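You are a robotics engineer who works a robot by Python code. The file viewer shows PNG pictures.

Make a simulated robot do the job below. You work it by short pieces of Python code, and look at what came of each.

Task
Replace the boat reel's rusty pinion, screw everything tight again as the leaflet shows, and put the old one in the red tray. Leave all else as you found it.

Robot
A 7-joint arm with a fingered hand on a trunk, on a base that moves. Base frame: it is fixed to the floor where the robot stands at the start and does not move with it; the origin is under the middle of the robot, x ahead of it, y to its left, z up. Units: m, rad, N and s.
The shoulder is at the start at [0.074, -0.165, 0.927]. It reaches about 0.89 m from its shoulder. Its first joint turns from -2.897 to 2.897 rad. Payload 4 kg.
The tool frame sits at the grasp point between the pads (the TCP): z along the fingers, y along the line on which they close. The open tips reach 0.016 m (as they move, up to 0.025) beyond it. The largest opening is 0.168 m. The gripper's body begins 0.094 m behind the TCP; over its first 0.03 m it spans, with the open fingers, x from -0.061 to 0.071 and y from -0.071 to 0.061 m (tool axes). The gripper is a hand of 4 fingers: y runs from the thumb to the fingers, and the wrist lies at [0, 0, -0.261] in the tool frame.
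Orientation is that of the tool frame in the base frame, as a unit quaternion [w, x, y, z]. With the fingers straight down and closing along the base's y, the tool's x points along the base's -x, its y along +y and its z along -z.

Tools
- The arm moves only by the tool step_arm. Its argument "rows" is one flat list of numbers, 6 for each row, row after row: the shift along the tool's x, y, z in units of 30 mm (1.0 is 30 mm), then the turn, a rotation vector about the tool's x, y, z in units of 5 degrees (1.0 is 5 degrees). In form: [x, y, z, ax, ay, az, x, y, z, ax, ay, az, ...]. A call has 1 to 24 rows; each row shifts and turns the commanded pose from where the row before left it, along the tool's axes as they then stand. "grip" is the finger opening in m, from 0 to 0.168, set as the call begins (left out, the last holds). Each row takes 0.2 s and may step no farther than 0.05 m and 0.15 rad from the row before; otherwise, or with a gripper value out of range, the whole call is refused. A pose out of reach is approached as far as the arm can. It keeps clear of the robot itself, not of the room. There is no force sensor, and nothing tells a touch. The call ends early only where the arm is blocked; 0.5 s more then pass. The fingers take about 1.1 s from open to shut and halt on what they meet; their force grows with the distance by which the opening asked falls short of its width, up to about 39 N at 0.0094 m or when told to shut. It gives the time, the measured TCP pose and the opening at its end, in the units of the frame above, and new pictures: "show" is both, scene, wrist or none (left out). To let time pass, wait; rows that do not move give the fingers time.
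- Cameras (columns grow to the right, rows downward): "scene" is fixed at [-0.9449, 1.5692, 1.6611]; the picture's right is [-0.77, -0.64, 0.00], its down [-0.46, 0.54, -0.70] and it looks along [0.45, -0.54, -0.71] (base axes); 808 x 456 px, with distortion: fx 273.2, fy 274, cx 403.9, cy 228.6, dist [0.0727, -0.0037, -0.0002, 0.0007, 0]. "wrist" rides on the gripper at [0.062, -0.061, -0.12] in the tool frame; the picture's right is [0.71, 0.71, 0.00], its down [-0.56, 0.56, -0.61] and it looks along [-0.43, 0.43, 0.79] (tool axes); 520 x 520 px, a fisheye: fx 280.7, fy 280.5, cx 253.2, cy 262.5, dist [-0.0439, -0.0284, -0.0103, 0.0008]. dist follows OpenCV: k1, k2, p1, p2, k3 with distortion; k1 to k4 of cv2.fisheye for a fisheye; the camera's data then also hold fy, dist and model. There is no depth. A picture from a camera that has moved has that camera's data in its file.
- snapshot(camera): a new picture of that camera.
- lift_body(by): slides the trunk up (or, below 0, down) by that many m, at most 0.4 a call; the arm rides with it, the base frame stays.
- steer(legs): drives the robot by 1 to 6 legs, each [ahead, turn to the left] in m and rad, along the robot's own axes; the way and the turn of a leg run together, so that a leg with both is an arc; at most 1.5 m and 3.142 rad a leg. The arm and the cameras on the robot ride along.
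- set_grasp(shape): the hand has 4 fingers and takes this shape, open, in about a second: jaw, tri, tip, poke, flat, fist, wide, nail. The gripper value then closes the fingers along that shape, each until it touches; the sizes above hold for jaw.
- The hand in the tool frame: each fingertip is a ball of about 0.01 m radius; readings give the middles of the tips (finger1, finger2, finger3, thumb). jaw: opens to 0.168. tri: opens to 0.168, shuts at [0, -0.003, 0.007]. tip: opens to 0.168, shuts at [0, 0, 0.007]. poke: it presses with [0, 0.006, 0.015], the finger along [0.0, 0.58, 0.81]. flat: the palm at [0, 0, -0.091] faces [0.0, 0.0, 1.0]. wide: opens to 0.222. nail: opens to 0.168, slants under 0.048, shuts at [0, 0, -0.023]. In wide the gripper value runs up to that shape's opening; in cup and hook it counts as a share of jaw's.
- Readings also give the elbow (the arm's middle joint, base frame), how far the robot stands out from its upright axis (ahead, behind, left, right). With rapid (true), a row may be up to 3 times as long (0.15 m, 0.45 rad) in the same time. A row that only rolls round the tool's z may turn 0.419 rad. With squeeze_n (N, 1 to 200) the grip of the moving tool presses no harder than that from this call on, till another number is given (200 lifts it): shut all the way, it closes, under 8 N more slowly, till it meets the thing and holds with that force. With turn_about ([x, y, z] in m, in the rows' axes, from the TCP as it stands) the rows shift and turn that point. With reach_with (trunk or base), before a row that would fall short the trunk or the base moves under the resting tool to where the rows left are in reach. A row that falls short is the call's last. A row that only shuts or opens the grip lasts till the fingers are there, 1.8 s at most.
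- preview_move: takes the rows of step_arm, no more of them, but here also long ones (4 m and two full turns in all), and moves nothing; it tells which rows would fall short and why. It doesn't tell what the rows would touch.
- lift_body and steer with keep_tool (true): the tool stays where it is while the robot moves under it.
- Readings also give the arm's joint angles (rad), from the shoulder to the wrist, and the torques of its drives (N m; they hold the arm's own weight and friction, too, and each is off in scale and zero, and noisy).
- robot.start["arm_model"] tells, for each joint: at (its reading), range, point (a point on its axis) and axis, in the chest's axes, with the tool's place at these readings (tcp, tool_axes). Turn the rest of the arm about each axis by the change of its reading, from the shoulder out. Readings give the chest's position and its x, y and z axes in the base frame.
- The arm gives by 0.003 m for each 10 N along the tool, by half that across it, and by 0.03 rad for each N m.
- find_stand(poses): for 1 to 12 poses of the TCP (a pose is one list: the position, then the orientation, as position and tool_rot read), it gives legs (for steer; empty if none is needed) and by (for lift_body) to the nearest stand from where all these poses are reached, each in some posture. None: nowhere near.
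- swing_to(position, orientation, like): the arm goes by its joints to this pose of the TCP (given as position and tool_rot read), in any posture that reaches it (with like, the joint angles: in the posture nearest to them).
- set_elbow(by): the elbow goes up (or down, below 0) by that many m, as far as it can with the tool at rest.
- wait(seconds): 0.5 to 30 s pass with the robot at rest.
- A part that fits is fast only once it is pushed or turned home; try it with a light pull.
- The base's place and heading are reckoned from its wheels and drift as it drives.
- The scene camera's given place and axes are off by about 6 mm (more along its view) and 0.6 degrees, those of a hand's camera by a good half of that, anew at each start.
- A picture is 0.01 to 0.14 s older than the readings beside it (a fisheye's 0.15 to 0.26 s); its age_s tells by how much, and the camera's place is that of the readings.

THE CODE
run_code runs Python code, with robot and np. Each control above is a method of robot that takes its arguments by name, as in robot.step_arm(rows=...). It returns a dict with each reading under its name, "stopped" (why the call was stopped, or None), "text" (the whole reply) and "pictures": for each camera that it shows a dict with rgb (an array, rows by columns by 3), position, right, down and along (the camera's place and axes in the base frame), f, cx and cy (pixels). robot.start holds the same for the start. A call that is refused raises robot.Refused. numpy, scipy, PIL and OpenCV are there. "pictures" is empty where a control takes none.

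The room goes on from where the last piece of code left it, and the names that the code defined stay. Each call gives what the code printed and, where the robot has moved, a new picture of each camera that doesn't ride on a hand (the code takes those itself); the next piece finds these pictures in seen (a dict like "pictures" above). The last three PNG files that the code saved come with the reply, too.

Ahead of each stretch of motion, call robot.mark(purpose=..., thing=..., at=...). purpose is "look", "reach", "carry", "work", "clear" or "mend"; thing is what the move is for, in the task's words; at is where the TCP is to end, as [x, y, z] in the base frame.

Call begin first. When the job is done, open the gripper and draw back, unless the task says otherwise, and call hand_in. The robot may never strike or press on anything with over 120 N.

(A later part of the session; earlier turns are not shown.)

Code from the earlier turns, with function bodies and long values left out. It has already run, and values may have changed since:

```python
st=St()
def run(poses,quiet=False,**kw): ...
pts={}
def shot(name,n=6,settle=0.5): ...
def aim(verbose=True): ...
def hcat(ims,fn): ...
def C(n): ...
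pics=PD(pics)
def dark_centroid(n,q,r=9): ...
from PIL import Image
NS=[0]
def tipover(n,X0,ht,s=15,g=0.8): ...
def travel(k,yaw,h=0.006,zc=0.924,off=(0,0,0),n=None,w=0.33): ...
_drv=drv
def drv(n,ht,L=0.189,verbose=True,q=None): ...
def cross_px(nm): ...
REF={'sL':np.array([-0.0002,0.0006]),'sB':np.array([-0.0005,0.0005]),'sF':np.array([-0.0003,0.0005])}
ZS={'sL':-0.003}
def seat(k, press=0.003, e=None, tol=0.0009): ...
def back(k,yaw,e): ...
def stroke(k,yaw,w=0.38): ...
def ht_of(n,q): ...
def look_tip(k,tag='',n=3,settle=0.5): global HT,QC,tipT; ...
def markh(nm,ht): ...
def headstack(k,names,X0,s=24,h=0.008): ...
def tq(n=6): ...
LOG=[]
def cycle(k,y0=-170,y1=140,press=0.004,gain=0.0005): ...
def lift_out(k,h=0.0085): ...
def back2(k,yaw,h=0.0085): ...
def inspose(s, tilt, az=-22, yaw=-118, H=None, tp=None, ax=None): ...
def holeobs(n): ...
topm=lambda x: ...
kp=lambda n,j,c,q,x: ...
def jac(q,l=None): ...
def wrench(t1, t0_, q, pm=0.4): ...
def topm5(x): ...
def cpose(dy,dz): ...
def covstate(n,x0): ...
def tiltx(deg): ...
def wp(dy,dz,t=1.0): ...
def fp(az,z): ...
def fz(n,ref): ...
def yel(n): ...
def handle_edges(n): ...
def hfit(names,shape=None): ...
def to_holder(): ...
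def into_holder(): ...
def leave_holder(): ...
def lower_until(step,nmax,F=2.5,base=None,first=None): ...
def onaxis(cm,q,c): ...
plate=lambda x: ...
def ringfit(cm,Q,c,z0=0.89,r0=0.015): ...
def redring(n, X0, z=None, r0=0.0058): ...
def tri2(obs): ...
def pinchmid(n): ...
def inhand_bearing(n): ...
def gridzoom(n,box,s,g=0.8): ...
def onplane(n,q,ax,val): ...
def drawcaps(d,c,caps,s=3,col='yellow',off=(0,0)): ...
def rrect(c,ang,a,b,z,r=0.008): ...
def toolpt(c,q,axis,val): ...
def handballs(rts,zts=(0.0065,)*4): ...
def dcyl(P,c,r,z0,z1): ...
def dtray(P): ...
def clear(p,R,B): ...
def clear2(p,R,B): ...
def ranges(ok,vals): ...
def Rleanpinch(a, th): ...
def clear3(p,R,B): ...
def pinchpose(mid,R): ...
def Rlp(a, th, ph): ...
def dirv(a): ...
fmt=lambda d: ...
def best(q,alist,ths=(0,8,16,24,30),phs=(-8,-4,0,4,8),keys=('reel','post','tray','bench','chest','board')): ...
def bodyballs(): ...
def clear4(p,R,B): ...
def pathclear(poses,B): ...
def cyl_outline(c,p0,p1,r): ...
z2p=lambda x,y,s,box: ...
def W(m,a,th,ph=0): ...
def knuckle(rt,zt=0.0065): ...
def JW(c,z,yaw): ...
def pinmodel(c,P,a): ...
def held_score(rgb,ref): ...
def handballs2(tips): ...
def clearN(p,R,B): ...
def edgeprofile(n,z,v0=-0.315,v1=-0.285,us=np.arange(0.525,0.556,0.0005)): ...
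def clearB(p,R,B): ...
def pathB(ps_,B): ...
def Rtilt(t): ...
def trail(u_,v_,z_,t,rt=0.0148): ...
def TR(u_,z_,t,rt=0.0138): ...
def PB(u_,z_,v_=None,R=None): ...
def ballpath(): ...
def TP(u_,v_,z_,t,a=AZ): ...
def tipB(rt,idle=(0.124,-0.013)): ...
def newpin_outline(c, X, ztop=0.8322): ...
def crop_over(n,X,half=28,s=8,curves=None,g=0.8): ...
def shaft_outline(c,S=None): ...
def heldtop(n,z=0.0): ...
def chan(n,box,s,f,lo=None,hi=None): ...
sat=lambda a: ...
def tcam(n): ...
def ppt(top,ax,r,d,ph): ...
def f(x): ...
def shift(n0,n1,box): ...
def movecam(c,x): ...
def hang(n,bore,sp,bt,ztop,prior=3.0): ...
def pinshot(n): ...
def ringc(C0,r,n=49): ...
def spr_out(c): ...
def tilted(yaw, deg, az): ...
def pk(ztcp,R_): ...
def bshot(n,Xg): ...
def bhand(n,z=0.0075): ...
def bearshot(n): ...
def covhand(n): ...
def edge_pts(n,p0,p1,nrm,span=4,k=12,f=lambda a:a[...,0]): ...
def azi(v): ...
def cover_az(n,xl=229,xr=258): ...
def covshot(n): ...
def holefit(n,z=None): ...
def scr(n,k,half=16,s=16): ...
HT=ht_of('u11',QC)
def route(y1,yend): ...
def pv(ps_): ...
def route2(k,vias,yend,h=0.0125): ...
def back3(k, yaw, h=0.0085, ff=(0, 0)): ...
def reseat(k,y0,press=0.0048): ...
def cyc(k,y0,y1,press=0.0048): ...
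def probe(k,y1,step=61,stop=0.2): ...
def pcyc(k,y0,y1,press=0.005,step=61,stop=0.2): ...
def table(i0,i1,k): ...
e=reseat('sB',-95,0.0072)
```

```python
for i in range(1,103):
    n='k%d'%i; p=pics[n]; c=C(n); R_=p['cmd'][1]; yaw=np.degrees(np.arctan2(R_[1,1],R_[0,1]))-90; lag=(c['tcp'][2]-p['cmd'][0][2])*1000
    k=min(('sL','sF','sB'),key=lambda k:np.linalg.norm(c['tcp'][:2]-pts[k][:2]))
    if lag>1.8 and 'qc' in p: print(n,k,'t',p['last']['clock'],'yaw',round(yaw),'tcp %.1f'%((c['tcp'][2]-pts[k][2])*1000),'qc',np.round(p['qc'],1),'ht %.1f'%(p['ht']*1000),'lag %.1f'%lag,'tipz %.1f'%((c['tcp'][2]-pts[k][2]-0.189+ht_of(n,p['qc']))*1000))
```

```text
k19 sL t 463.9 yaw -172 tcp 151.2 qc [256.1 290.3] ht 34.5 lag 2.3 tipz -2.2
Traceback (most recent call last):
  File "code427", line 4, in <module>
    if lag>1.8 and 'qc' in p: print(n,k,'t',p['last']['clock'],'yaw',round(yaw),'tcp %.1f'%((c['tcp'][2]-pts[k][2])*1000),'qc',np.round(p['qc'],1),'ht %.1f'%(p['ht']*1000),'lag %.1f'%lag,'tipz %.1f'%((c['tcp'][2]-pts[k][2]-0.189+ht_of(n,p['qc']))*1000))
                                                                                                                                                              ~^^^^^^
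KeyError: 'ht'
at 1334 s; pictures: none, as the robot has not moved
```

```python
for i in range(1,103):
    n='k%d'%i; p=pics[n]; c=C(n); R_=p['cmd'][1]; yaw=np.degrees(np.arctan2(R_[1,1],R_[0,1]))-90; lag=(c['tcp'][2]-p['cmd'][0][2])*1000
    k=min(('sL','sF','sB'),key=lambda k:np.linalg.norm(c['tcp'][:2]-pts[k][:2]))
    if lag>1.8:
        qc=p.get('qc')
        if qc is None: qc=dark_centroid(n,dark_centroid(n,np.array([256.,291.]),r=9),r=8)
        print(n,k,'t',p['last']['clock'],'yaw',round(yaw),'tcp %.1f'%((c['tcp'][2]-pts[k][2])*1000),'qc',np.round(qc,1),'lag %.1f'%lag,'tipz %.1f'%((c['tcp'][2]-pts[k][2]-0.189+ht_of(n,qc))*1000))
```

```text
k2 sB t 414.9 yaw -154 tcp 153.5 qc [253.9 296.6] lag 4.3 tipz -0.6
k5 sB t 427.0 yaw -242 tcp 151.4 qc [251.1 297.2] lag 4.2 tipz -2.2
k9 sL t 437.1 yaw -136 tcp 150.5 qc [251.5 296.3] lag 4.7 tipz -2.2
k10 sL t 445.4 yaw -97 tcp 150.3 qc [250.9 297.6] lag 4.4 tipz -1.5
k11 sL t 449.0 yaw -220 tcp 151.6 qc [249.5 298.1] lag 5.8 tipz -0.5
k19 sL t 463.9 yaw -172 tcp 151.2 qc [256.1 290.3] lag 2.3 tipz -2.2
k20 sL t 468.3 yaw -220 tcp 151.4 qc [254.8 291.4] lag 2.5 tipz -1.7
k23 sL t 478.6 yaw -220 tcp 147.5 qc [253.8 297.2] lag 4.3 tipz -1.9
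k25 sL t 485.1 yaw -135 tcp 147.2 qc [254.1 297.2] lag 4.3 tipz -2.2
k26 sL t 488.9 yaw -220 tcp 148.0 qc [254.  297.2] lag 5.1 tipz -1.5
k28 sL t 495.4 yaw -135 tcp 143.3 qc [255.1 304.1] lag 3.8 tipz -2.8
k29 sL t 499.6 yaw -220 tcp 144.1 qc [253.7 304.1] lag 4.6 tipz -1.9
k35 sL t 514.7 yaw -170 tcp 144.2 qc [255.1 303.9] lag 2.6 tipz -1.9
k36 sL t 516.2 yaw -170 tcp 143.8 qc [255.3 304. ] lag 6.5 tipz -2.2
k37 sL t 524.3 yaw -62 tcp 144.2 qc [257.9 305.7] lag 6.9 tipz -1.5
k38 sL t 529.8 yaw -220 tcp 143.8 qc [256.1 306.3] lag 6.6 tipz -1.5
k41 sL t 537.9 yaw -170 tcp 144.5 qc [257.4 304.5] lag 5.2 tipz -0.5
k42 sL t 542.0 yaw -220 tcp 144.8 qc [255.9 305.5] lag 5.4 tipz -0.3
k45 sL t 550.2 yaw -170 tcp 144.8 qc [257.8 305. ] lag 4.1 tipz -0.4
k46 sL t 554.2 yaw -220 tcp 144.7 qc [256.5 305.5] lag 4.0 tipz -0.1
k48 sL t 560.9 yaw -170 tcp 144.3 qc [256.7 305.3] lag 3.3 tipz -0.6
k49 sL t 564.9 yaw -220 tcp 144.7 qc [255.9 305.8] lag 3.7 tipz 0.1
k51 sL t 571.5 yaw -170 tcp 144.4 qc [257.3 305. ] lag 2.2 tipz -0.6
k52 sL t 575.7 yaw -220 tcp 144.8 qc [257.4 305.4] lag 2.7 tipz 0.2
k54 sL t 583.2 yaw -170 tcp 144.3 qc [257.3 305.1] lag 2.5 tipz -0.6
k55 sL t 587.5 yaw -220 tcp 144.4 qc [256.4 305.4] lag 2.6 tipz -0.2
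k58 sF t 596.7 yaw -185 tcp 141.0 qc [256.8 305.6] lag 3.6 tipz -3.7
k59 sF t 603.8 yaw -125 tcp 141.4 qc [259.3 305.6] lag 3.9 tipz -2.9
k60 sF t 607.3 yaw -235 tcp 141.2 qc [259.  305.8] lag 3.8 tipz -3.7
k62 sF t 613.9 yaw -183 tcp 141.7 qc [257.7 305.7] lag 4.5 tipz -3.2
k63 sF t 618.0 yaw -235 tcp 142.3 qc [257.9 306.8] lag 5.1 tipz -2.2
k65 sF t 624.6 yaw -183 tcp 141.9 qc [257.6 306.6] lag 5.0 tipz -2.6
k66 sF t 628.7 yaw -235 tcp 143.1 qc [257.9 307.5] lag 6.2 tipz -1.1
k69 sF t 636.7 yaw -183 tcp 142.7 qc [255.7 306.4] lag 4.5 tipz -2.0
k70 sF t 640.7 yaw -235 tcp 143.4 qc [254.8 307.8] lag 5.3 tipz -0.7
k73 sF t 649.0 yaw -183 tcp 139.8 qc [255.  314.7] lag 3.7 tipz -0.8
k74 sF t 653.2 yaw -235 tcp 140.2 qc [256.1 315. ] lag 4.1 tipz -1.0
k76 sF t 660.5 yaw -183 tcp 142.0 qc [255.4 314. ] lag 5.8 tipz 1.5
k79 sF t 665.3 yaw -183 tcp 140.4 qc [255.6 314.3] lag 4.3 tipz -1.0
k80 sF t 669.8 yaw -235 tcp 140.4 qc [256.9 313.9] lag 4.3 tipz -0.8
k83 sF t 678.7 yaw -183 tcp 140.2 qc [256.  314.3] lag 3.3 tipz -1.1
k84 sF t 682.9 yaw -235 tcp 139.9 qc [256.9 314.7] lag 3.0 tipz -1.3
k88 sB t 693.2 yaw -185 tcp 138.1 qc [255.  313.4] lag 3.4 tipz -3.2
k89 sB t 697.2 yaw -240 tcp 138.5 qc [255.4 314.1] lag 3.8 tipz -2.6
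k91 sB t 704.7 yaw -185 tcp 138.2 qc [255.9 314.5] lag 3.0 tipz -2.8
k92 sB t 708.8 yaw -240 tcp 138.7 qc [255.9 314.2] lag 3.5 tipz -2.3
k94 sB t 716.2 yaw -185 tcp 138.9 qc [254.3 314.9] lag 3.3 tipz -1.9
k95 sB t 720.3 yaw -240 tcp 138.7 qc [255.  314.8] lag 3.1 tipz -2.0
k97 sB t 727.8 yaw -185 tcp 138.7 qc [255.6 314.4] lag 2.4 tipz -2.0
k98 sB t 731.8 yaw -240 tcp 138.9 qc [255.7 315.1] lag 2.6 tipz -1.7
k101 sB t 740.9 yaw -185 tcp 138.4 qc [256.  314.6] lag 2.7 tipz -1.9
k102 sB t 745.0 yaw -240 tcp 138.4 qc [255.7 314.2] lag 2.6 tipz -1.9
at 1334 s; pictures: none, as the robot has not moved
```

```python
robot.mark(purpose='carry',thing='screwdriver to the front screw',at=[0.4464,-0.0903,1.05])
ZS['sB']=-0.0023; lift_out('sB',h=0.006)
REF['sF']=np.array([0.0,0.0007]); ZS['sF']=0.0008
r=travel('sF',125,h=0.0115,zc=0.958,off=(0.0005,0.002,0)); print(r['stopped'],r['joint angles'])
e=look_tip('sF','hover')
hcat([tipover('k%d'%NS[0],pts['sF']+[0,0,0.004],HT),Image.fromarray(pics['k%d'%NS[0]]['rgb']).resize((690,690))],'a.png')
```

```text
None [0.084, -1.499, -0.548, 2.368, 0.005, 1.323, -2.52]
k156 hover t1339.6 y125 tip[ 1.   1.9 11.4] cmd[ 0.6  2.3 11.5] m3 ih[-0.5  0.5] ht37.3 x[257.3 296. ] mk-38 r[20 21 22 20] tq7 0.0
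at 1340 s; pictures: scene, a.png
```

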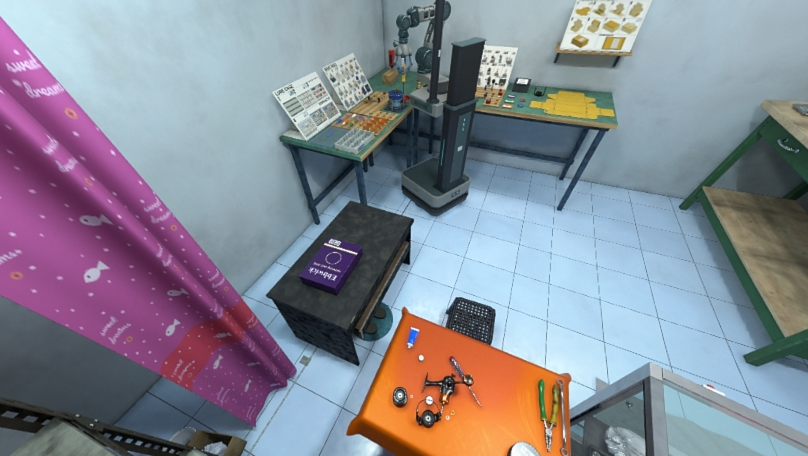

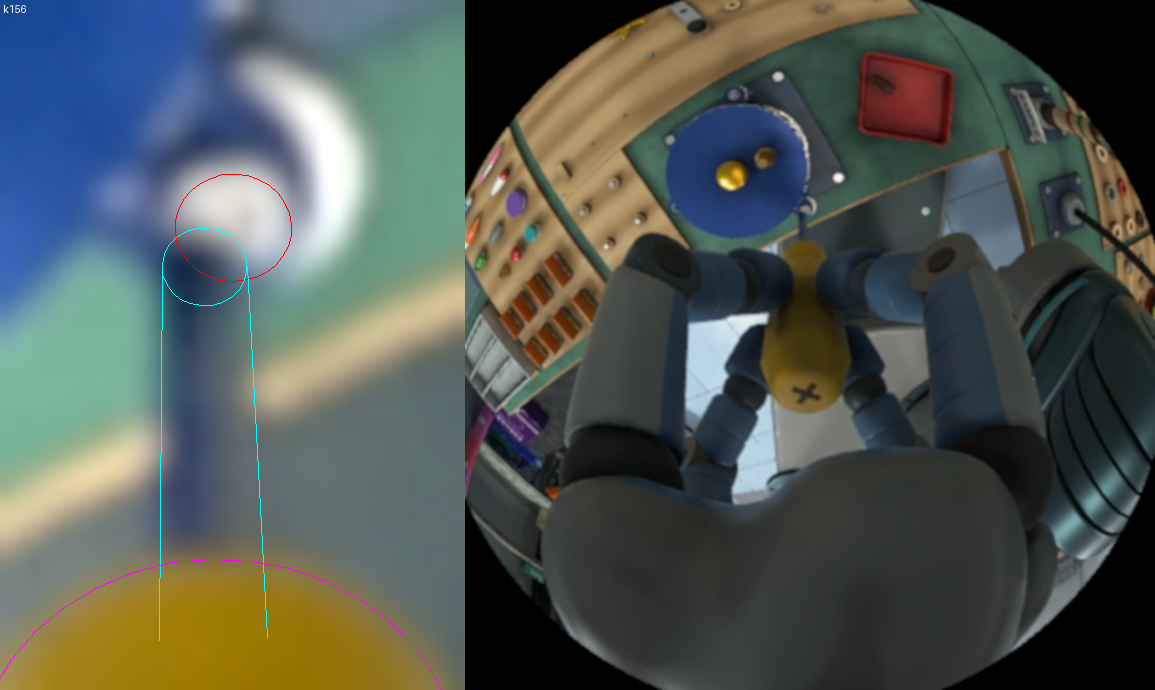

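```python
robot.mark(purpose='work',thing='front cover screw',at=[0.4464,-0.0903,1.035])
n0=NS[0]; e=seat('sF',press=0.005,e=e)
if e is not None:
    r=stroke('sF',-175); print(r['joint angles']); e2=look_tip('sF','end'); ZS['sF']=0.5*(e[2]-0.0006)+0.5*e2[2]
    e3=cyc('sF',138,-175,press=0.005); print(st.last['joint angles'])
table(n0,NS[0],'sF')
```

```text
k157 seat t1341.1 y125 tip[-0.1  0.3  1.4] cmd[-0.4  0.7 -4.1] m3 ih[0.2 1.3] ht37.6 x[256.3 296.8] mk-39 r[19 21 22 20] tq7 -0.02
[0.115, -1.545, -0.524, 2.398, 0.014, 1.267, 2.724]
k158 end t1345.0 y-175 tip[-1.   0.6  0.5] cmd[-1.2  1.2 -3.9] m6 ih[-1.4  0.1] ht37.9 x[256.5 297.1] mk21 r[19 21 22 20] tq7 -0.03
k159 hover t1350.6 y138 tip[-0.2 -1.2  8.7] cmd[-0.9  0.7  8.9] m3 ih[0.  0.6] ht37.1 x[256.  296.1] mk-27 r[20 21 22 20] tq7 0.02
k160 seat t1352.5 y138 tip[0.4 0.3 0.6] cmd[-0.8  1.7 -4.2] m3 ih[0.4 1.4] ht37.0 x[255.1 296.6] mk-26 r[18 21 22 20] tq7 0.02
k161 end t1356.7 y-175 tip[-1.1  0.7  0. ] cmd[-1.2  0.9 -4.1] m6 ih[-0.8  2.4] ht37.7 x[254.6 296.2] mk20 r[18 20 22 20] tq7 0.01
[0.133, -1.566, -0.506, 2.393, 0.009, 1.251, 2.731]
k156 yaw -235 tcp z 1.0492 qc [257.3 296. ] ht 37.3 tip z 11.4 lag -0.0 Fz 0
k157 yaw -235 tcp z 1.0390 qc [256.3 296.8] ht 37.6 tip z 1.5 lag 5.4 Fz -13.85
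k158 yaw -175 tcp z 1.0380 qc [256.5 297.1] ht 37.9 tip z 0.8 lag 4.4 Fz -10.62
k159 yaw -222 tcp z 1.0464 qc [256.  296.1] ht 37.1 tip z 8.3 lag -0.3 Fz 0
k160 yaw -222 tcp z 1.0385 qc [255.1 296.6] ht 37.0 tip z 0.4 lag 4.9 Fz -16.08
k161 yaw -175 tcp z 1.0377 qc [254.6 296.2] ht 37.7 tip z 0.3 lag 4.1 Fz -12.49
at 1357 s; pictures: scene
```

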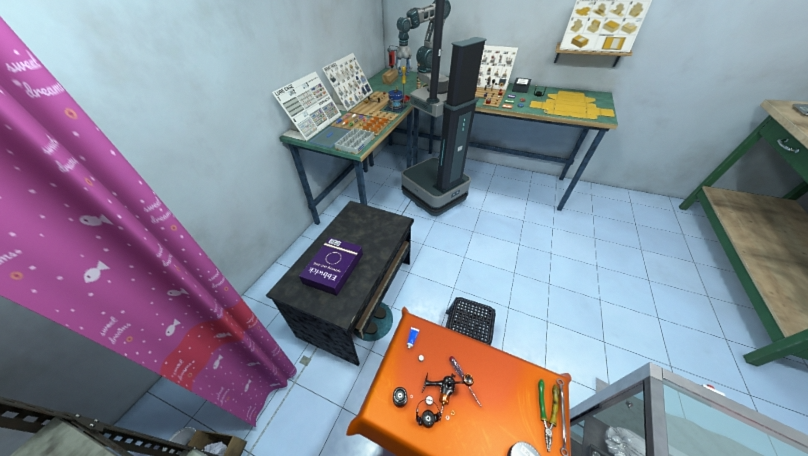

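```python
def utab(i0,i1):
    o=[]
    for i in range(i0,i1+1):
        n='k%d'%i; p=pics[n]; c=C(n); lag=(c['tcp'][2]-p['cmd'][0][2])*1000
        if lag>2: o.append((i,round(float(c['tcp'][2]*1000+(p['qc'][1]-292.9)/1.7),1)))
    return o
for j in range(3):
    e3=cyc('sF',138,-178,press=0.0052)
    if e3 is None: break
print(utab(157,NS[0]),ZS)
```

```text
k162 hover t1362.7 y138 tip[-1.1  0.6  7.9] cmd[-1.6  1.7  8.4] m3 ih[-0.7  2.8] ht37.0 x[255.3 294.9] mk-27 r[20 21 22 20] tq7 0.01
k163 seat t1364.5 y138 tip[ 0.5  0.5 -0.2] cmd[-0.   1.2 -4.6] m3 ih[0.8 2.5] ht37.5 x[254.6 296.3] mk-27 r[20 21 22 20] tq7 -0.02
k164 end t1368.8 y-178 tip[-0.5  0.8 -1. ] cmd[-0.1  0.9 -4.6] m5 ih[0.1 3. ] ht37.3 x[254.6 296.5] mk17 r[19 21 22 20] tq7 -0.04
k165 hover t1374.6 y138 tip[1.8 1.2 6.7] cmd[0.9 2.5 7.9] m3 ih[-0.2  1.9] ht37.7 x[255.7 296.2] mk-27 r[20 21 22 20] tq7 0.03
k166 seat t1376.4 y138 tip[ 0.3  0.5 -0.8] cmd[-0.5  1.7 -4.6] m3 ih[0.7 2.5] ht37.8 x[254.9 296.8] mk-27 r[20 21 22 20] tq7 0.0
k167 end t1380.7 y-178 tip[-0.5  0.4 -1.6] cmd[-0.7  1.6 -4.5] m4 ih[0.  2.5] ht38.1 x[254.9 297.1] mk17 r[20 21 22 20] tq7 -0.03
k168 hover t1386.5 y138 tip[0.3 1.5 7.1] cmd[-0.8  3.   7. ] m3 ih[-0.2  1.8] ht37.6 x[256.  296.6] mk-27 r[20 21 22 20] tq7 0.02
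k169 seat t1388.3 y138 tip[-0.8  2.2  0.6] cmd[-0.8  1.8 -6.7] m3 ih[0.8 2.3] ht37.8 x[255.  297.8] mk-27 r[19 21 22 20] tq7 0.01
   missed
k170 hover t1389.7 y138 tip[0.2 1.4 3.6] cmd[-0.4  2.5  3.2] m3 ih[0.3 0.9] ht37.9 x[256.3 297. ] mk-27 r[20 21 22 20] tq7 0.01
k171 seat t1391.3 y138 tip[ 0.3  0.3 -0.7] cmd[-0.3  1.3 -6.9] m3 ih[1.3 1.8] ht38.3 x[255.2 297.6] mk-27 r[20 21 22 20] tq7 0.02
k172 end t1395.7 y-178 tip[-0.4  1.  -1.9] cmd[-0.7  1.1 -7. ] m4 ih[0.3 1.8] ht37.8 x[254.9 297.8] mk17 r[19 21 22 20] tq7 0.01
[(157, 1041.3), (158, 1040.5), (160, 1040.7), (161, 1039.7), (163, 1039.6), (164, 1038.9), (166, 1039.0), (167, 1038.2), (169, 1040.9), (171, 1039.1), (172, 1038.3)] {'sL': np.float64(-0.00022482953887062728), 'sF': np.float64(-0.0017775941421412844), 'sB': -0.0023}
at 1396 s; pictures: scene
```

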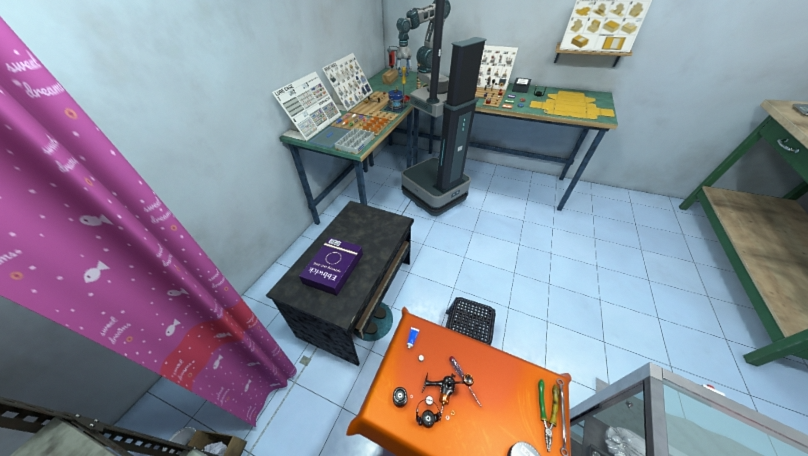

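```python
ZS['sF']=-0.0016
e3=cyc('sF',138,-178,press=0.0065); print(utab(157,NS[0]),ZS); table(NS[0]-2,NS[0],'sF')
```

```text
k173 hover t1401.4 y138 tip[-0.2  0.3  6.6] cmd[-0.8  1.8  6.9] m3 ih[0.7 1.1] ht37.9 x[255.7 297.2] mk-28 r[20 21 22 20] tq7 0.04
k174 seat t1403.0 y138 tip[ 0.4  0.4 -1.7] cmd[-0.1  1.6 -7.6] m3 ih[1.8 1.5] ht38.4 x[254.9 298.3] mk-27 r[20 21 22 20] tq7 -0.02
k175 end t1407.2 y-178 tip[-0.6  0.6 -2.2] cmd[-0.7  1.4 -7.6] m4 ih[0.4 1.8] ht38.3 x[255.1 298.2] mk17 r[19 21 22 20] tq7 -0.01
[(157, 1041.3), (158, 1040.5), (160, 1040.7), (161, 1039.7), (163, 1039.6), (164, 1038.9), (166, 1039.0), (167, 1038.2), (169, 1040.9), (171, 1039.1), (172, 1038.3), (174, 1038.5), (175, 1037.9)] {'sL': np.float64(-0.00022482953887062728), 'sF': np.float64(-0.0022275776573087713), 'sB': -0.0023}
k173 yaw -222 tcp z 1.0439 qc [255.7 297.2] ht 37.9 tip z 6.6 lag -0.3 Fz 0
k174 yaw -222 tcp z 1.0354 qc [254.9 298.3] ht 38.4 tip z -1.4 lag 6.0 Fz -15.53
k175 yaw -178 tcp z 1.0347 qc [255.1 298.2] ht 38.3 tip z -2.1 lag 5.4 Fz -15.19
at 1407 s; pictures: scene
```

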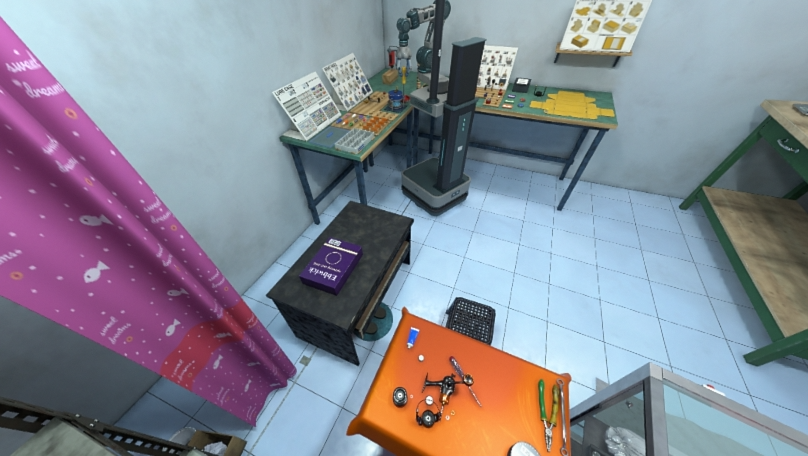

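```python
ZS['sF']=-0.002
e3=cyc('sF',138,-178,press=0.0078); print(utab(157,NS[0]),ZS); table(NS[0]-2,NS[0],'sF')
```

```text
k176 hover t1413.0 y138 tip[-0.1  1.1  6.6] cmd[-1.   2.6  6.5] m3 ih[0.3 1. ] ht38.2 x[256.1 297.8] mk-27 r[20 21 22 20] tq7 0.0
k177 seat t1414.8 y138 tip[ 0.2  0.4 -2.1] cmd[-0.8  1.3 -9.7] m3 ih[1.5 2.2] ht38.6 x[254.7 298.6] mk-28 r[20 21 22 20] tq7 -0.04
k178 end t1418.9 y-178 tip[-0.6  0.7 -2.6] cmd[-1.1  0.9 -9.4] m5 ih[0.6 2.5] ht39.0 x[254.6 299.1] mk17 r[19 20 22 20] tq7 0.01
[(157, 1041.3), (158, 1040.5), (160, 1040.7), (161, 1039.7), (163, 1039.6), (164, 1038.9), (166, 1039.0), (167, 1038.2), (169, 1040.9), (171, 1039.1), (172, 1038.3), (174, 1038.5), (175, 1037.9), (177, 1038.0), (178, 1037.6)] {'sL': np.float64(-0.00022482953887062728), 'sF': np.float64(-0.002655823615569387), 'sB': -0.0023}
k176 yaw -222 tcp z 1.0435 qc [256.1 297.8] ht 38.2 tip z 6.6 lag 0.1 Fz 0
k177 yaw -222 tcp z 1.0346 qc [254.7 298.6] ht 38.6 tip z -1.9 lag 7.5 Fz -20.49
k178 yaw -178 tcp z 1.0339 qc [254.6 299.1] ht 39.0 tip z -2.2 lag 6.8 Fz -20.22
at 1419 s; pictures: scene
```

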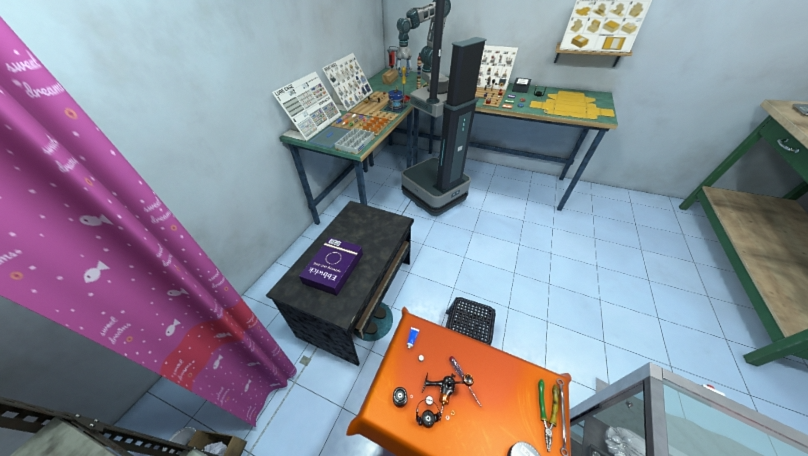

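```python
ZS['sF']=-0.0022
e3=cyc('sF',138,-178,press=0.0074); print(utab(157,NS[0]),ZS); table(NS[0]-2,NS[0],'sF')
```

```text
k179 hover t1424.4 y138 tip[0.2 0.9 6.4] cmd[-1.3  2.2  6.3] m3 ih[-0.2  1. ] ht38.7 x[256.4 298. ] mk-27 r[21 21 22 20] tq7 0.01
k180 seat t1426.2 y138 tip[ 0.3  0.4 -2. ] cmd[ -1.    1.8 -10.7] m3 ih[1.3 1.6] ht38.8 x[255.2 299.5] mk-27 r[18 20 22 20] tq7 -0.01
k181 end t1430.4 y-178 tip[-0.4  0.9 -2.1] cmd[ -1.    1.8 -10.6] m4 ih[1.  1.5] ht39.1 x[255. 300.] mk16 r[18 20 22 20] tq7 0.0
[(157, 1041.3), (158, 1040.5), (160, 1040.7), (161, 1039.7), (163, 1039.6), (164, 1038.9), (166, 1039.0), (167, 1038.2), (169, 1040.9), (171, 1039.1), (172, 1038.3), (174, 1038.5), (175, 1037.9), (177, 1038.0), (178, 1037.6), (180, 1038.3), (181, 1038.3)] {'sL': np.float64(-0.00022482953887062728), 'sF': np.float64(-0.0025413749026092602), 'sB': -0.0023}
k179 yaw -222 tcp z 1.0429 qc [256.4 298. ] ht 38.7 tip z 6.5 lag 0.1 Fz 0
k180 yaw -222 tcp z 1.0344 qc [255.2 299.5] ht 38.8 tip z -1.9 lag 8.7 Fz -24.03
k181 yaw -178 tcp z 1.0342 qc [255. 300.] ht 39.1 tip z -1.9 lag 8.5 Fz -19.9
at 1430 s; pictures: scene
```

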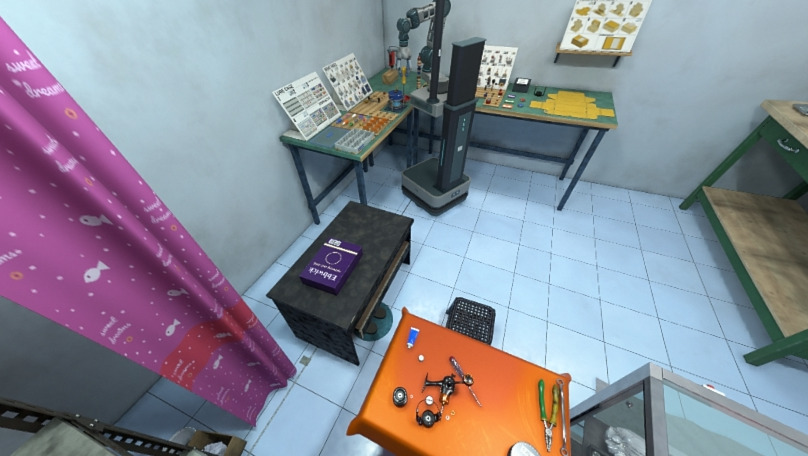

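```python
robot.mark(purpose='carry',thing='screwdriver to the left screw',at=[0.4731,0.01,1.048])
ZS['sF']=-0.002; lift_out('sF',h=0.006)
REF['sL']=np.array([-0.0002,0.0003]); ZS['sL']=0.0008
r=travel('sL',140,h=0.0115,zc=0.924,off=(0.0,0.001,0)); print(r['stopped'],r['joint angles'])
e=look_tip('sL','hover')
hcat([tipover('k%d'%NS[0],pts['sL']+[0,0,0.004],HT),Image.fromarray(pics['k%d'%NS[0]]['rgb']).resize((690,690))],'a.png')
```

```text
None [0.047, -1.496, -0.145, 2.053, 0.014, 1.243, -2.754]
k182 hover t1436.4 y140 tip[ 1.9  0.6 18.6] cmd[ 0.3  1.7 17.6] m3 ih[0.5 0.3] ht45.0 x[256.9 309.6] mk-26 r[20 20 22 20] tq7 0.03
at 1436 s; pictures: scene, a.png
```

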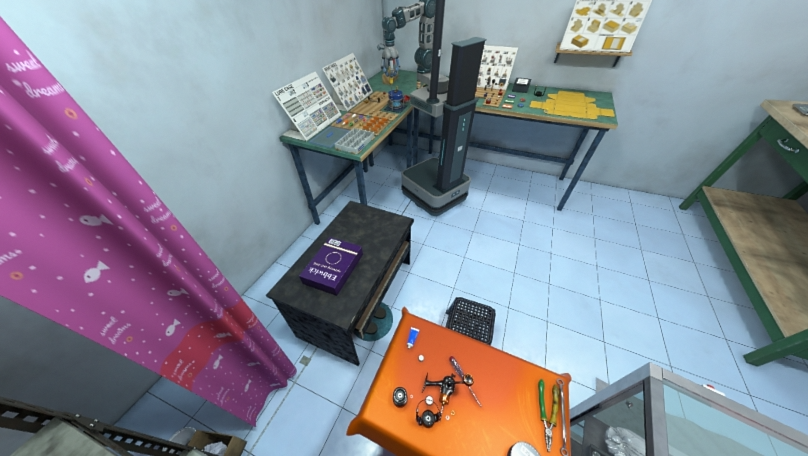

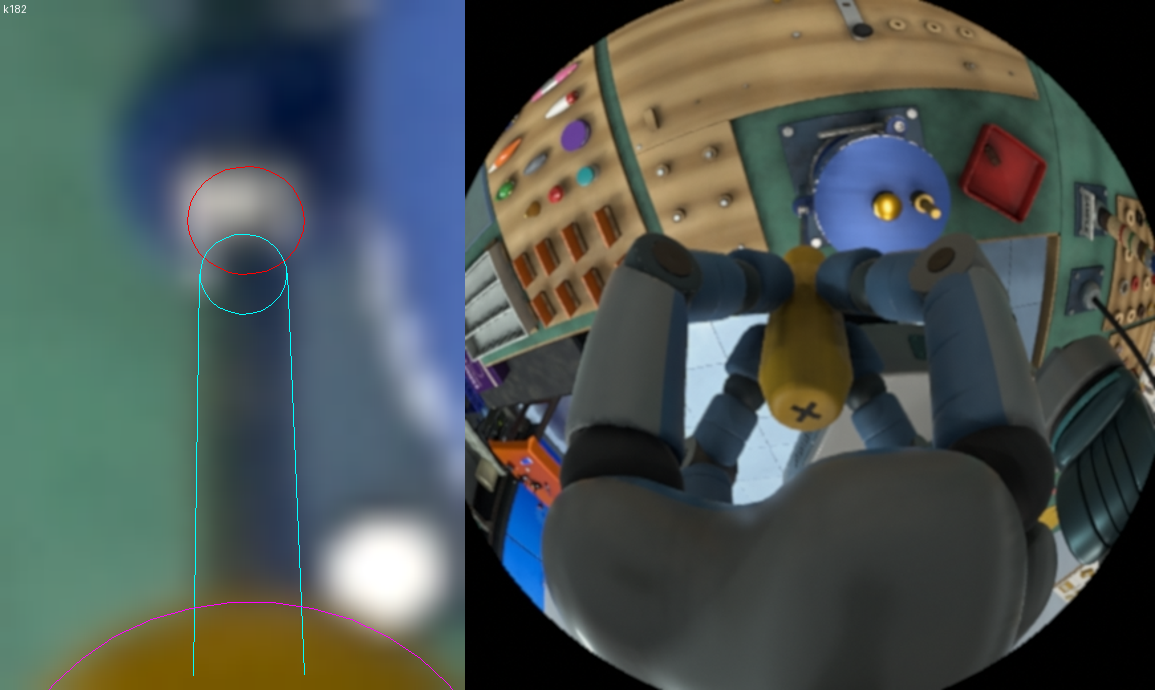

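```python
robot.mark(purpose='work',thing='left cover screw',at=[0.4731,0.01,1.028])
ZS['sL']=-0.0002; d=REF['sL']-e[:2]; aim(False); p0=st.p.copy(); dz=0.0075-e[2]
run([(p0+[d[0]*a*0.9,d[1]*a*0.9,dz*b],st.R) for a,b in((0.7,0.3),(1,0.75),(1,1))],quiet=True)
n0=NS[0]+1; e=seat('sL',press=0.005)
if e is not None:
    r=stroke('sL',-170); print(r['joint angles']); e2=look_tip('sL','end'); ZS['sL']=0.5*(e[2]-0.0006)+0.5*e2[2]
    e3=cyc('sL',140,-170,press=0.005); print(st.last['joint angles'])
table(n0,NS[0],'sL')
```

```text
k183 hover t1437.8 y140 tip[-0.4  0.3  7.6] cmd[-0.6  1.7  6.3] m3 ih[0.3 0.4] ht45.0 x[256.6 310.2] mk-26 r[20 20 22 20] tq7 -0.02
k184 seat t1439.5 y140 tip[-0.4  1.   1.5] cmd[-0.7  1.5 -6.4] m3 ih[0.3 1. ] ht45.5 x[255.9 310.9] mk-26 r[20 20 22 20] tq7 0.01
   missed
k185 hover t1440.8 y140 tip[-0.4 -0.   4.7] cmd[-0.5  1.7  4. ] m3 ih[0.4 0.5] ht45.1 x[256.2 310.3] mk-26 r[20 20 22 20] tq7 0.01
k186 seat t1442.4 y140 tip[-0.7  0.5  1.5] cmd[-0.3  1.9 -5.8] m3 ih[0.5 0.6] ht45.5 x[256.  311.3] mk-26 r[20 20 22 20] tq7 0.02
   missed
k187 hover t1443.7 y140 tip[0.5 0.6 5.1] cmd[0.4 2.3 3.9] m3 ih[ 1.  -0.6] ht45.0 x[256.2 311.2] mk-26 r[20 20 22 20] tq7 0.0
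k188 seat t1445.4 y140 tip[-1.1  0.7  1.1] cmd[-0.5  2.  -6.3] m3 ih[0.6 0.2] ht45.5 x[256.2 311.5] mk-26 r[20 20 22 20] tq7 0.02
   missed
k189 hover t1446.6 y140 tip[-0.4  0.8  4.2] cmd[-0.3  2.6  3.5] m3 ih[ 0.3 -0.8] ht45.0 x[257.2 310.9] mk-26 r[20 20 22 20] tq7 0.0
k190 seat t1448.2 y140 tip[-0.8  0.3  1.5] cmd[-0.5  1.7 -5.8] m3 ih[0.3 0.5] ht45.4 x[256.3 311.2] mk-26 r[20 20 22 20] tq7 0.0
   missed
k183 yaw -220 tcp z 1.0382 qc [256.6 310.2] ht 45.0 tip z 7.7 lag 1.4 Fz 0
k184 yaw -220 tcp z 1.0319 qc [255.9 310.9] ht 45.5 tip z 1.9 lag 7.9 Fz -19.26
k185 yaw -220 tcp z 1.0351 qc [256.2 310.3] ht 45.1 tip z 4.6 lag 0.7 Fz 0
k186 yaw -220 tcp z 1.0317 qc [256.  311.3] ht 45.5 tip z 1.7 lag 7.2 Fz -17.47
k187 yaw -220 tcp z 1.0354 qc [256.2 311.2] ht 45.0 tip z 4.9 lag 1.2 Fz 0
k188 yaw -220 tcp z 1.0314 qc [256.2 311.5] ht 45.5 tip z 1.3 lag 7.4 Fz -18.78
k189 yaw -220 tcp z 1.0346 qc [257.2 310.9] ht 45.0 tip z 4.0 lag 0.7 Fz 0
k190 yaw -220 tcp z 1.0318 qc [256.3 311.2] ht 45.4 tip z 1.7 lag 7.3 Fz -16.37
at 1449 s; pictures: scene
```

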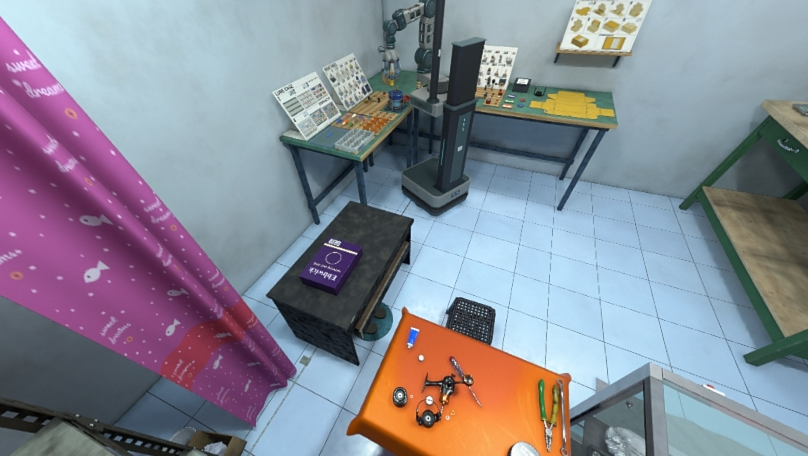

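```python
ZS['sL']=0.0015; REF['sL']=np.array([-0.0005,0.0006])
n0=NS[0]+1; e=seat('sL',press=0.0045)
if e is not None:
    r=stroke('sL',-170); print(r['joint angles']); e2=look_tip('sL','end'); ZS['sL']=0.5*(e[2]-0.0006)+0.5*e2[2]
    e3=cyc('sL',140,-170,press=0.0045); print(st.last['joint angles'])
table(n0,NS[0],'sL')
```

```text
k191 hover t1449.3 y140 tip[-0.6 -0.5  4.7] cmd[-0.2  2.1  3.9] m3 ih[ 0.3 -0.7] ht45.0 x[257.2 310.9] mk-26 r[20 20 22 20] tq7 -0.03
k192 seat t1451.1 y140 tip[-1.1  0.7  1.2] cmd[-0.3  2.6 -3.7] m3 ih[0.6 0.5] ht45.4 x[256.  311.3] mk-26 r[20 20 22 20] tq7 -0.01
[-0.002, -1.45, -0.164, 2.135, 0.012, 1.178, 2.662]
k193 end t1455.2 y-170 tip[-0.6  0.3 -0.1] cmd[-0.3  2.3 -3.6] m5 ih[0.4 0.5] ht45.3 x[256.5 311. ] mk24 r[20 20 22 20] tq7 -0.02
k194 hover t1460.7 y140 tip[-0.2  1.6  8.3] cmd[-0.2  3.1  8.7] m3 ih[-0.2 -0.7] ht45.2 x[257.4 311. ] mk-25 r[20 20 22 20] tq7 0.03
k195 seat t1462.5 y140 tip[-0.9  0.6  0.9] cmd[-0.3  2.  -3.8] m3 ih[ 0.5 -0.2] ht45.5 x[256.6 311.7] mk-26 r[20 20 22 20] tq7 0.0
k196 end t1466.6 y-170 tip[-0.4  0.2 -0.9] cmd[-0.4  2.  -3.8] m5 ih[ 0.  -0.2] ht45.4 x[257.1 311.4] mk25 r[20 20 22 20] tq7 -0.01
[0.021, -1.463, -0.157, 2.128, 0.002, 1.175, 2.66]
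k191 yaw -220 tcp z 1.0350 qc [257.2 310.9] ht 45.0 tip z 4.5 lag 0.7 Fz 0
k192 yaw -220 tcp z 1.0314 qc [256.  311.3] ht 45.4 tip z 1.3 lag 4.8 Fz -11.78
k193 yaw -170 tcp z 1.0301 qc [256.5 311. ] ht 45.3 tip z -0.1 lag 3.5 Fz -12.89
k194 yaw -220 tcp z 1.0386 qc [257.4 311. ] ht 45.2 tip z 8.3 lag -0.4 Fz 0
k195 yaw -220 tcp z 1.0311 qc [256.6 311.7] ht 45.5 tip z 1.0 lag 4.7 Fz -12.93
k196 yaw -170 tcp z 1.0293 qc [257.1 311.4] ht 45.4 tip z -0.8 lag 2.9 Fz -10.67
at 1467 s; pictures: scene
```

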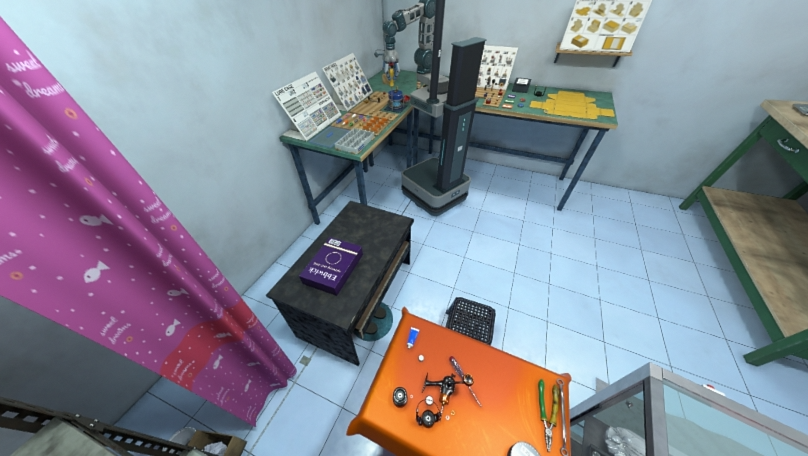

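```python
for j,zs in enumerate((0.0002,-0.0004,-0.001)):
    ZS['sL']=zs; e3=cyc('sL',140,-177,press=0.0052)
    if e3 is None: break
print(LOG[-4:]); table(197,NS[0],'sL')
```

```text
k197 hover t1472.1 y140 tip[-0.9  0.4  8.7] cmd[-0.7  1.6  8.7] m3 ih[-0.3 -0.4] ht45.3 x[257.2 311.1] mk-26 r[20 20 22 20] tq7 0.02
k198 seat t1473.7 y140 tip[-0.8  0.9  0.5] cmd[-0.8  1.5 -4.9] m3 ih[-0.3  0.5] ht45.7 x[256.5 311.5] mk-26 r[20 20 22 20] tq7 0.01
k199 end t1477.8 y-177 tip[-0.8  0.2 -1.3] cmd[-0.4  1.7 -4.8] m5 ih[ 0.4 -0.1] ht45.7 x[256.3 312. ] mk18 r[20 20 22 20] tq7 -0.03
k200 hover t1483.4 y140 tip[ 0.4 -0.4  8.6] cmd[-0.4  1.4  8.1] m3 ih[-0.3 -0.1] ht45.6 x[256.8 311.7] mk-26 r[20 20 22 20] tq7 0.03
k201 seat t1485.2 y140 tip[-0.9  0.5 -0.7] cmd[-0.4  1.9 -6.1] m3 ih[ 1.4 -0.5] ht45.3 x[255.8 313.1] mk-25 r[19 20 22 20] tq7 0.01
k202 end t1489.4 y-177 tip[-0.6  0.4 -2.6] cmd[-0.2  1.3 -6.2] m5 ih[1.1 0.7] ht45.3 x[255.1 312.5] mk18 r[19 20 22 20] tq7 -0.02
k203 hover t1495.0 y140 tip[-1.5  0.9  8.3] cmd[-1.   2.   7.7] m3 ih[0. 0.] ht46.0 x[256.6 311.9] mk-26 r[19 20 21 20] tq7 0.01
k204 seat t1496.6 y140 tip[-0.9  0.9 -1.4] cmd[-0.6  1.4 -6.6] m3 ih[-0.   0.9] ht45.9 x[255.6 312.2] mk-26 r[19 20 22 20] tq7 -0.01
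k205 end t1500.7 y-177 tip[-0.8  0.2 -3.1] cmd[-0.4  1.9 -6.6] m5 ih[ 0.5 -0.2] ht45.8 x[256.3 312.8] mk18 r[19 20 22 20] tq7 0.01
[('sL', 0.9, -0.9), ('sL', 0.5, -1.3), ('sL', -0.7, -2.6), ('sL', -1.4, -3.1)]
k197 yaw -220 tcp z 1.0389 qc [257.2 311.1] ht 45.3 tip z 8.7 lag 0.0 Fz 0
k198 yaw -220 tcp z 1.0306 qc [256.5 311.5] ht 45.7 tip z 0.8 lag 5.4 Fz -12.01
k199 yaw -177 tcp z 1.0286 qc [256.3 312. ] ht 45.7 tip z -1.2 lag 3.5 Fz -10.94
k200 yaw -220 tcp z 1.0385 qc [256.8 311.7] ht 45.6 tip z 8.6 lag 0.5 Fz 0
k201 yaw -220 tcp z 1.0293 qc [255.8 313.1] ht 45.3 tip z -0.9 lag 5.4 Fz -15.46
k202 yaw -177 tcp z 1.0276 qc [255.1 312.5] ht 45.3 tip z -2.7 lag 3.7 Fz -12.24
k203 yaw -220 tcp z 1.0382 qc [256.6 311.9] ht 46.0 tip z 8.6 lag 0.5 Fz 0
k204 yaw -220 tcp z 1.0285 qc [255.6 312.2] ht 45.9 tip z -1.2 lag 5.3 Fz -12.22
k205 yaw -177 tcp z 1.0267 qc [256.3 312.8] ht 45.8 tip z -3.0 lag 3.5 Fz -12.21
at 1501 s; pictures: scene
```

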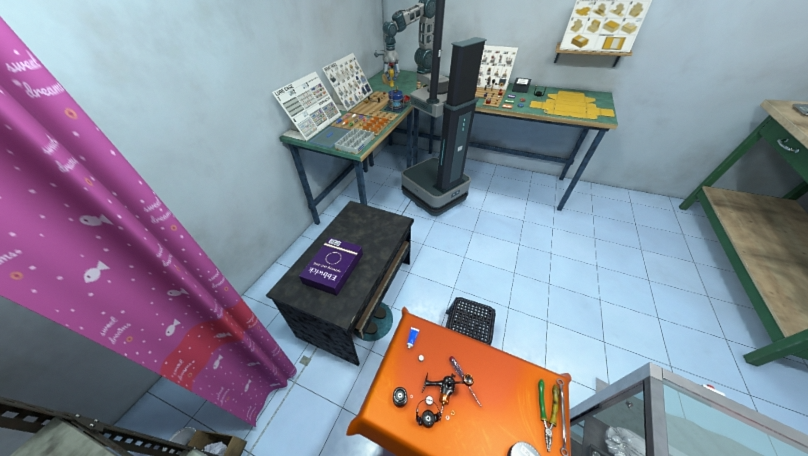

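```python
for j,(zs,pr) in enumerate(((-0.0017,0.0065),(-0.0019,0.007))):
    ZS['sL']=zs; e3=cyc('sL',140,-177,press=pr)
    if e3 is None: break
print(LOG[-4:]); table(203,NS[0],'sL')
```

```text
k206 hover t1506.5 y140 tip[-1.6  0.7  5.7] cmd[-0.9  2.2  6.8] m3 ih[-0.8  0.4] ht45.7 x[257.2 311.9] mk-26 r[19 20 22 20] tq7 0.02
k207 seat t1508.4 y140 tip[-0.5  0.9 -1.6] cmd[-0.3  1.9 -7.1] m3 ih[-0.5  1. ] ht45.9 x[256.4 312.1] mk-26 r[19 20 22 20] tq7 -0.01
k208 end t1512.7 y-177 tip[-0.7  0.3 -3.3] cmd[-0.4  2.  -7. ] m5 ih[-0.6  0.5] ht45.9 x[257.  312.4] mk18 r[19 20 22 20] tq7 0.0
k209 hover t1518.5 y140 tip[0.5 0.7 7. ] cmd[0.2 2.2 6.6] m3 ih[-1.3  0.5] ht45.8 x[257.4 311.9] mk-25 r[19 20 22 20] tq7 0.01
k210 seat t1520.2 y140 tip[-0.7  0.5 -2.1] cmd[-0.9  1.5 -9.2] m3 ih[-0.5  1.5] ht46.3 x[256.  312.7] mk-25 r[19 20 22 20] tq7 -0.01
k211 end t1524.4 y-177 tip[-0.7  0.3 -2.7] cmd[-0.4  1.5 -9.1] m5 ih[0.1 1.2] ht46.3 x[256.  313.1] mk18 r[19 20 22 20] tq7 0.0
[('sL', -0.7, -2.6), ('sL', -1.4, -3.1), ('sL', -1.6, -3.3), ('sL', -2.1, -2.7)]
k203 yaw -220 tcp z 1.0382 qc [256.6 311.9] ht 46.0 tip z 8.6 lag 0.5 Fz 0
k204 yaw -220 tcp z 1.0285 qc [255.6 312.2] ht 45.9 tip z -1.2 lag 5.3 Fz -12.22
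k205 yaw -177 tcp z 1.0267 qc [256.3 312.8] ht 45.8 tip z -3.0 lag 3.5 Fz -12.21
k206 yaw -220 tcp z 1.0356 qc [257.2 311.9] ht 45.7 tip z 5.7 lag -1.0 Fz 0
k207 yaw -220 tcp z 1.0281 qc [256.4 312.1] ht 45.9 tip z -1.5 lag 5.5 Fz -13.04
k208 yaw -177 tcp z 1.0264 qc [257.  312.4] ht 45.9 tip z -3.2 lag 3.8 Fz -14.52
k209 yaw -220 tcp z 1.0368 qc [257.4 311.9] ht 45.8 tip z 7.0 lag 0.5 Fz 0
k210 yaw -220 tcp z 1.0275 qc [256.  312.7] ht 46.3 tip z -1.8 lag 7.1 Fz -20.08
k211 yaw -177 tcp z 1.0267 qc [256.  313.1] ht 46.3 tip z -2.6 lag 6.3 Fz -19.49
at 1524 s; pictures: scene
```

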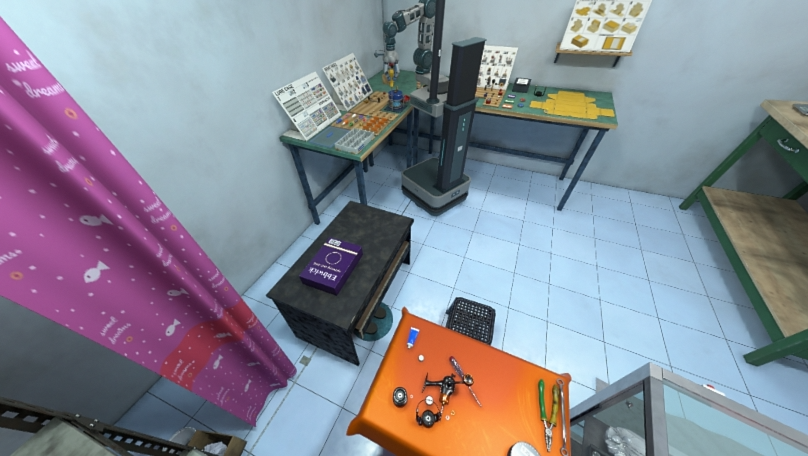

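```python
ZS['sL']=-0.0025; lift_out('sL',h=0.0085); e=look_tip('sL','out')
tp_,ax_=drv('k%d'%NS[0],HT,verbose=False); print(tp_,ax_)
Hc=np.array([0.9148,-0.4222,0.8704])
r=to_holder(); print(r['joint angles'])
shot('u12'); QC=cross_px('u12'); HT=ht_of('u12',QC); print(QC,HT); X,L,T=holeobs('u12')
hcat([gridzoom('u12',[225,135,290,215],9),Image.fromarray(pics['u12']['rgb']).resize((720,720))],'a.png')
```

```text
k212 out t1526.1 y-177 tip[-2.2  0.2  5.8] cmd[-1.2  2.   5.9] m5 ih[-1.4  0.3] ht45.9 x[257.5 312. ] mk18 r[19 20 22 20] tq7 -0.01
[-0.0014  0.0003  0.143 ] [ 0.0038  0.0047 -1.    ]
t 1531.2 pos [0.8937, -0.417, 1.0217] err mm [-3.8 -2.8  3.5] rot err deg [-0.42 -0.2  -0.42] grip 0.0332 stopped None
[0.337, -0.328, 0.819, 0.799, 0.164, 1.391, 0.141]
[257.9834 311.8126] 0.04576592258346992
u12 hole px [258.1 159.7] [255.9 157.7] hole [ 0.9135 -0.4235  0.8704] tip [ 0.9108 -0.4266  0.8791] lands [ 0.9118 -0.427   0.8704] miss mm [-1.7 -3.6  0. ] tilt 7.3
at 1532 s; pictures: scene, a.png
```

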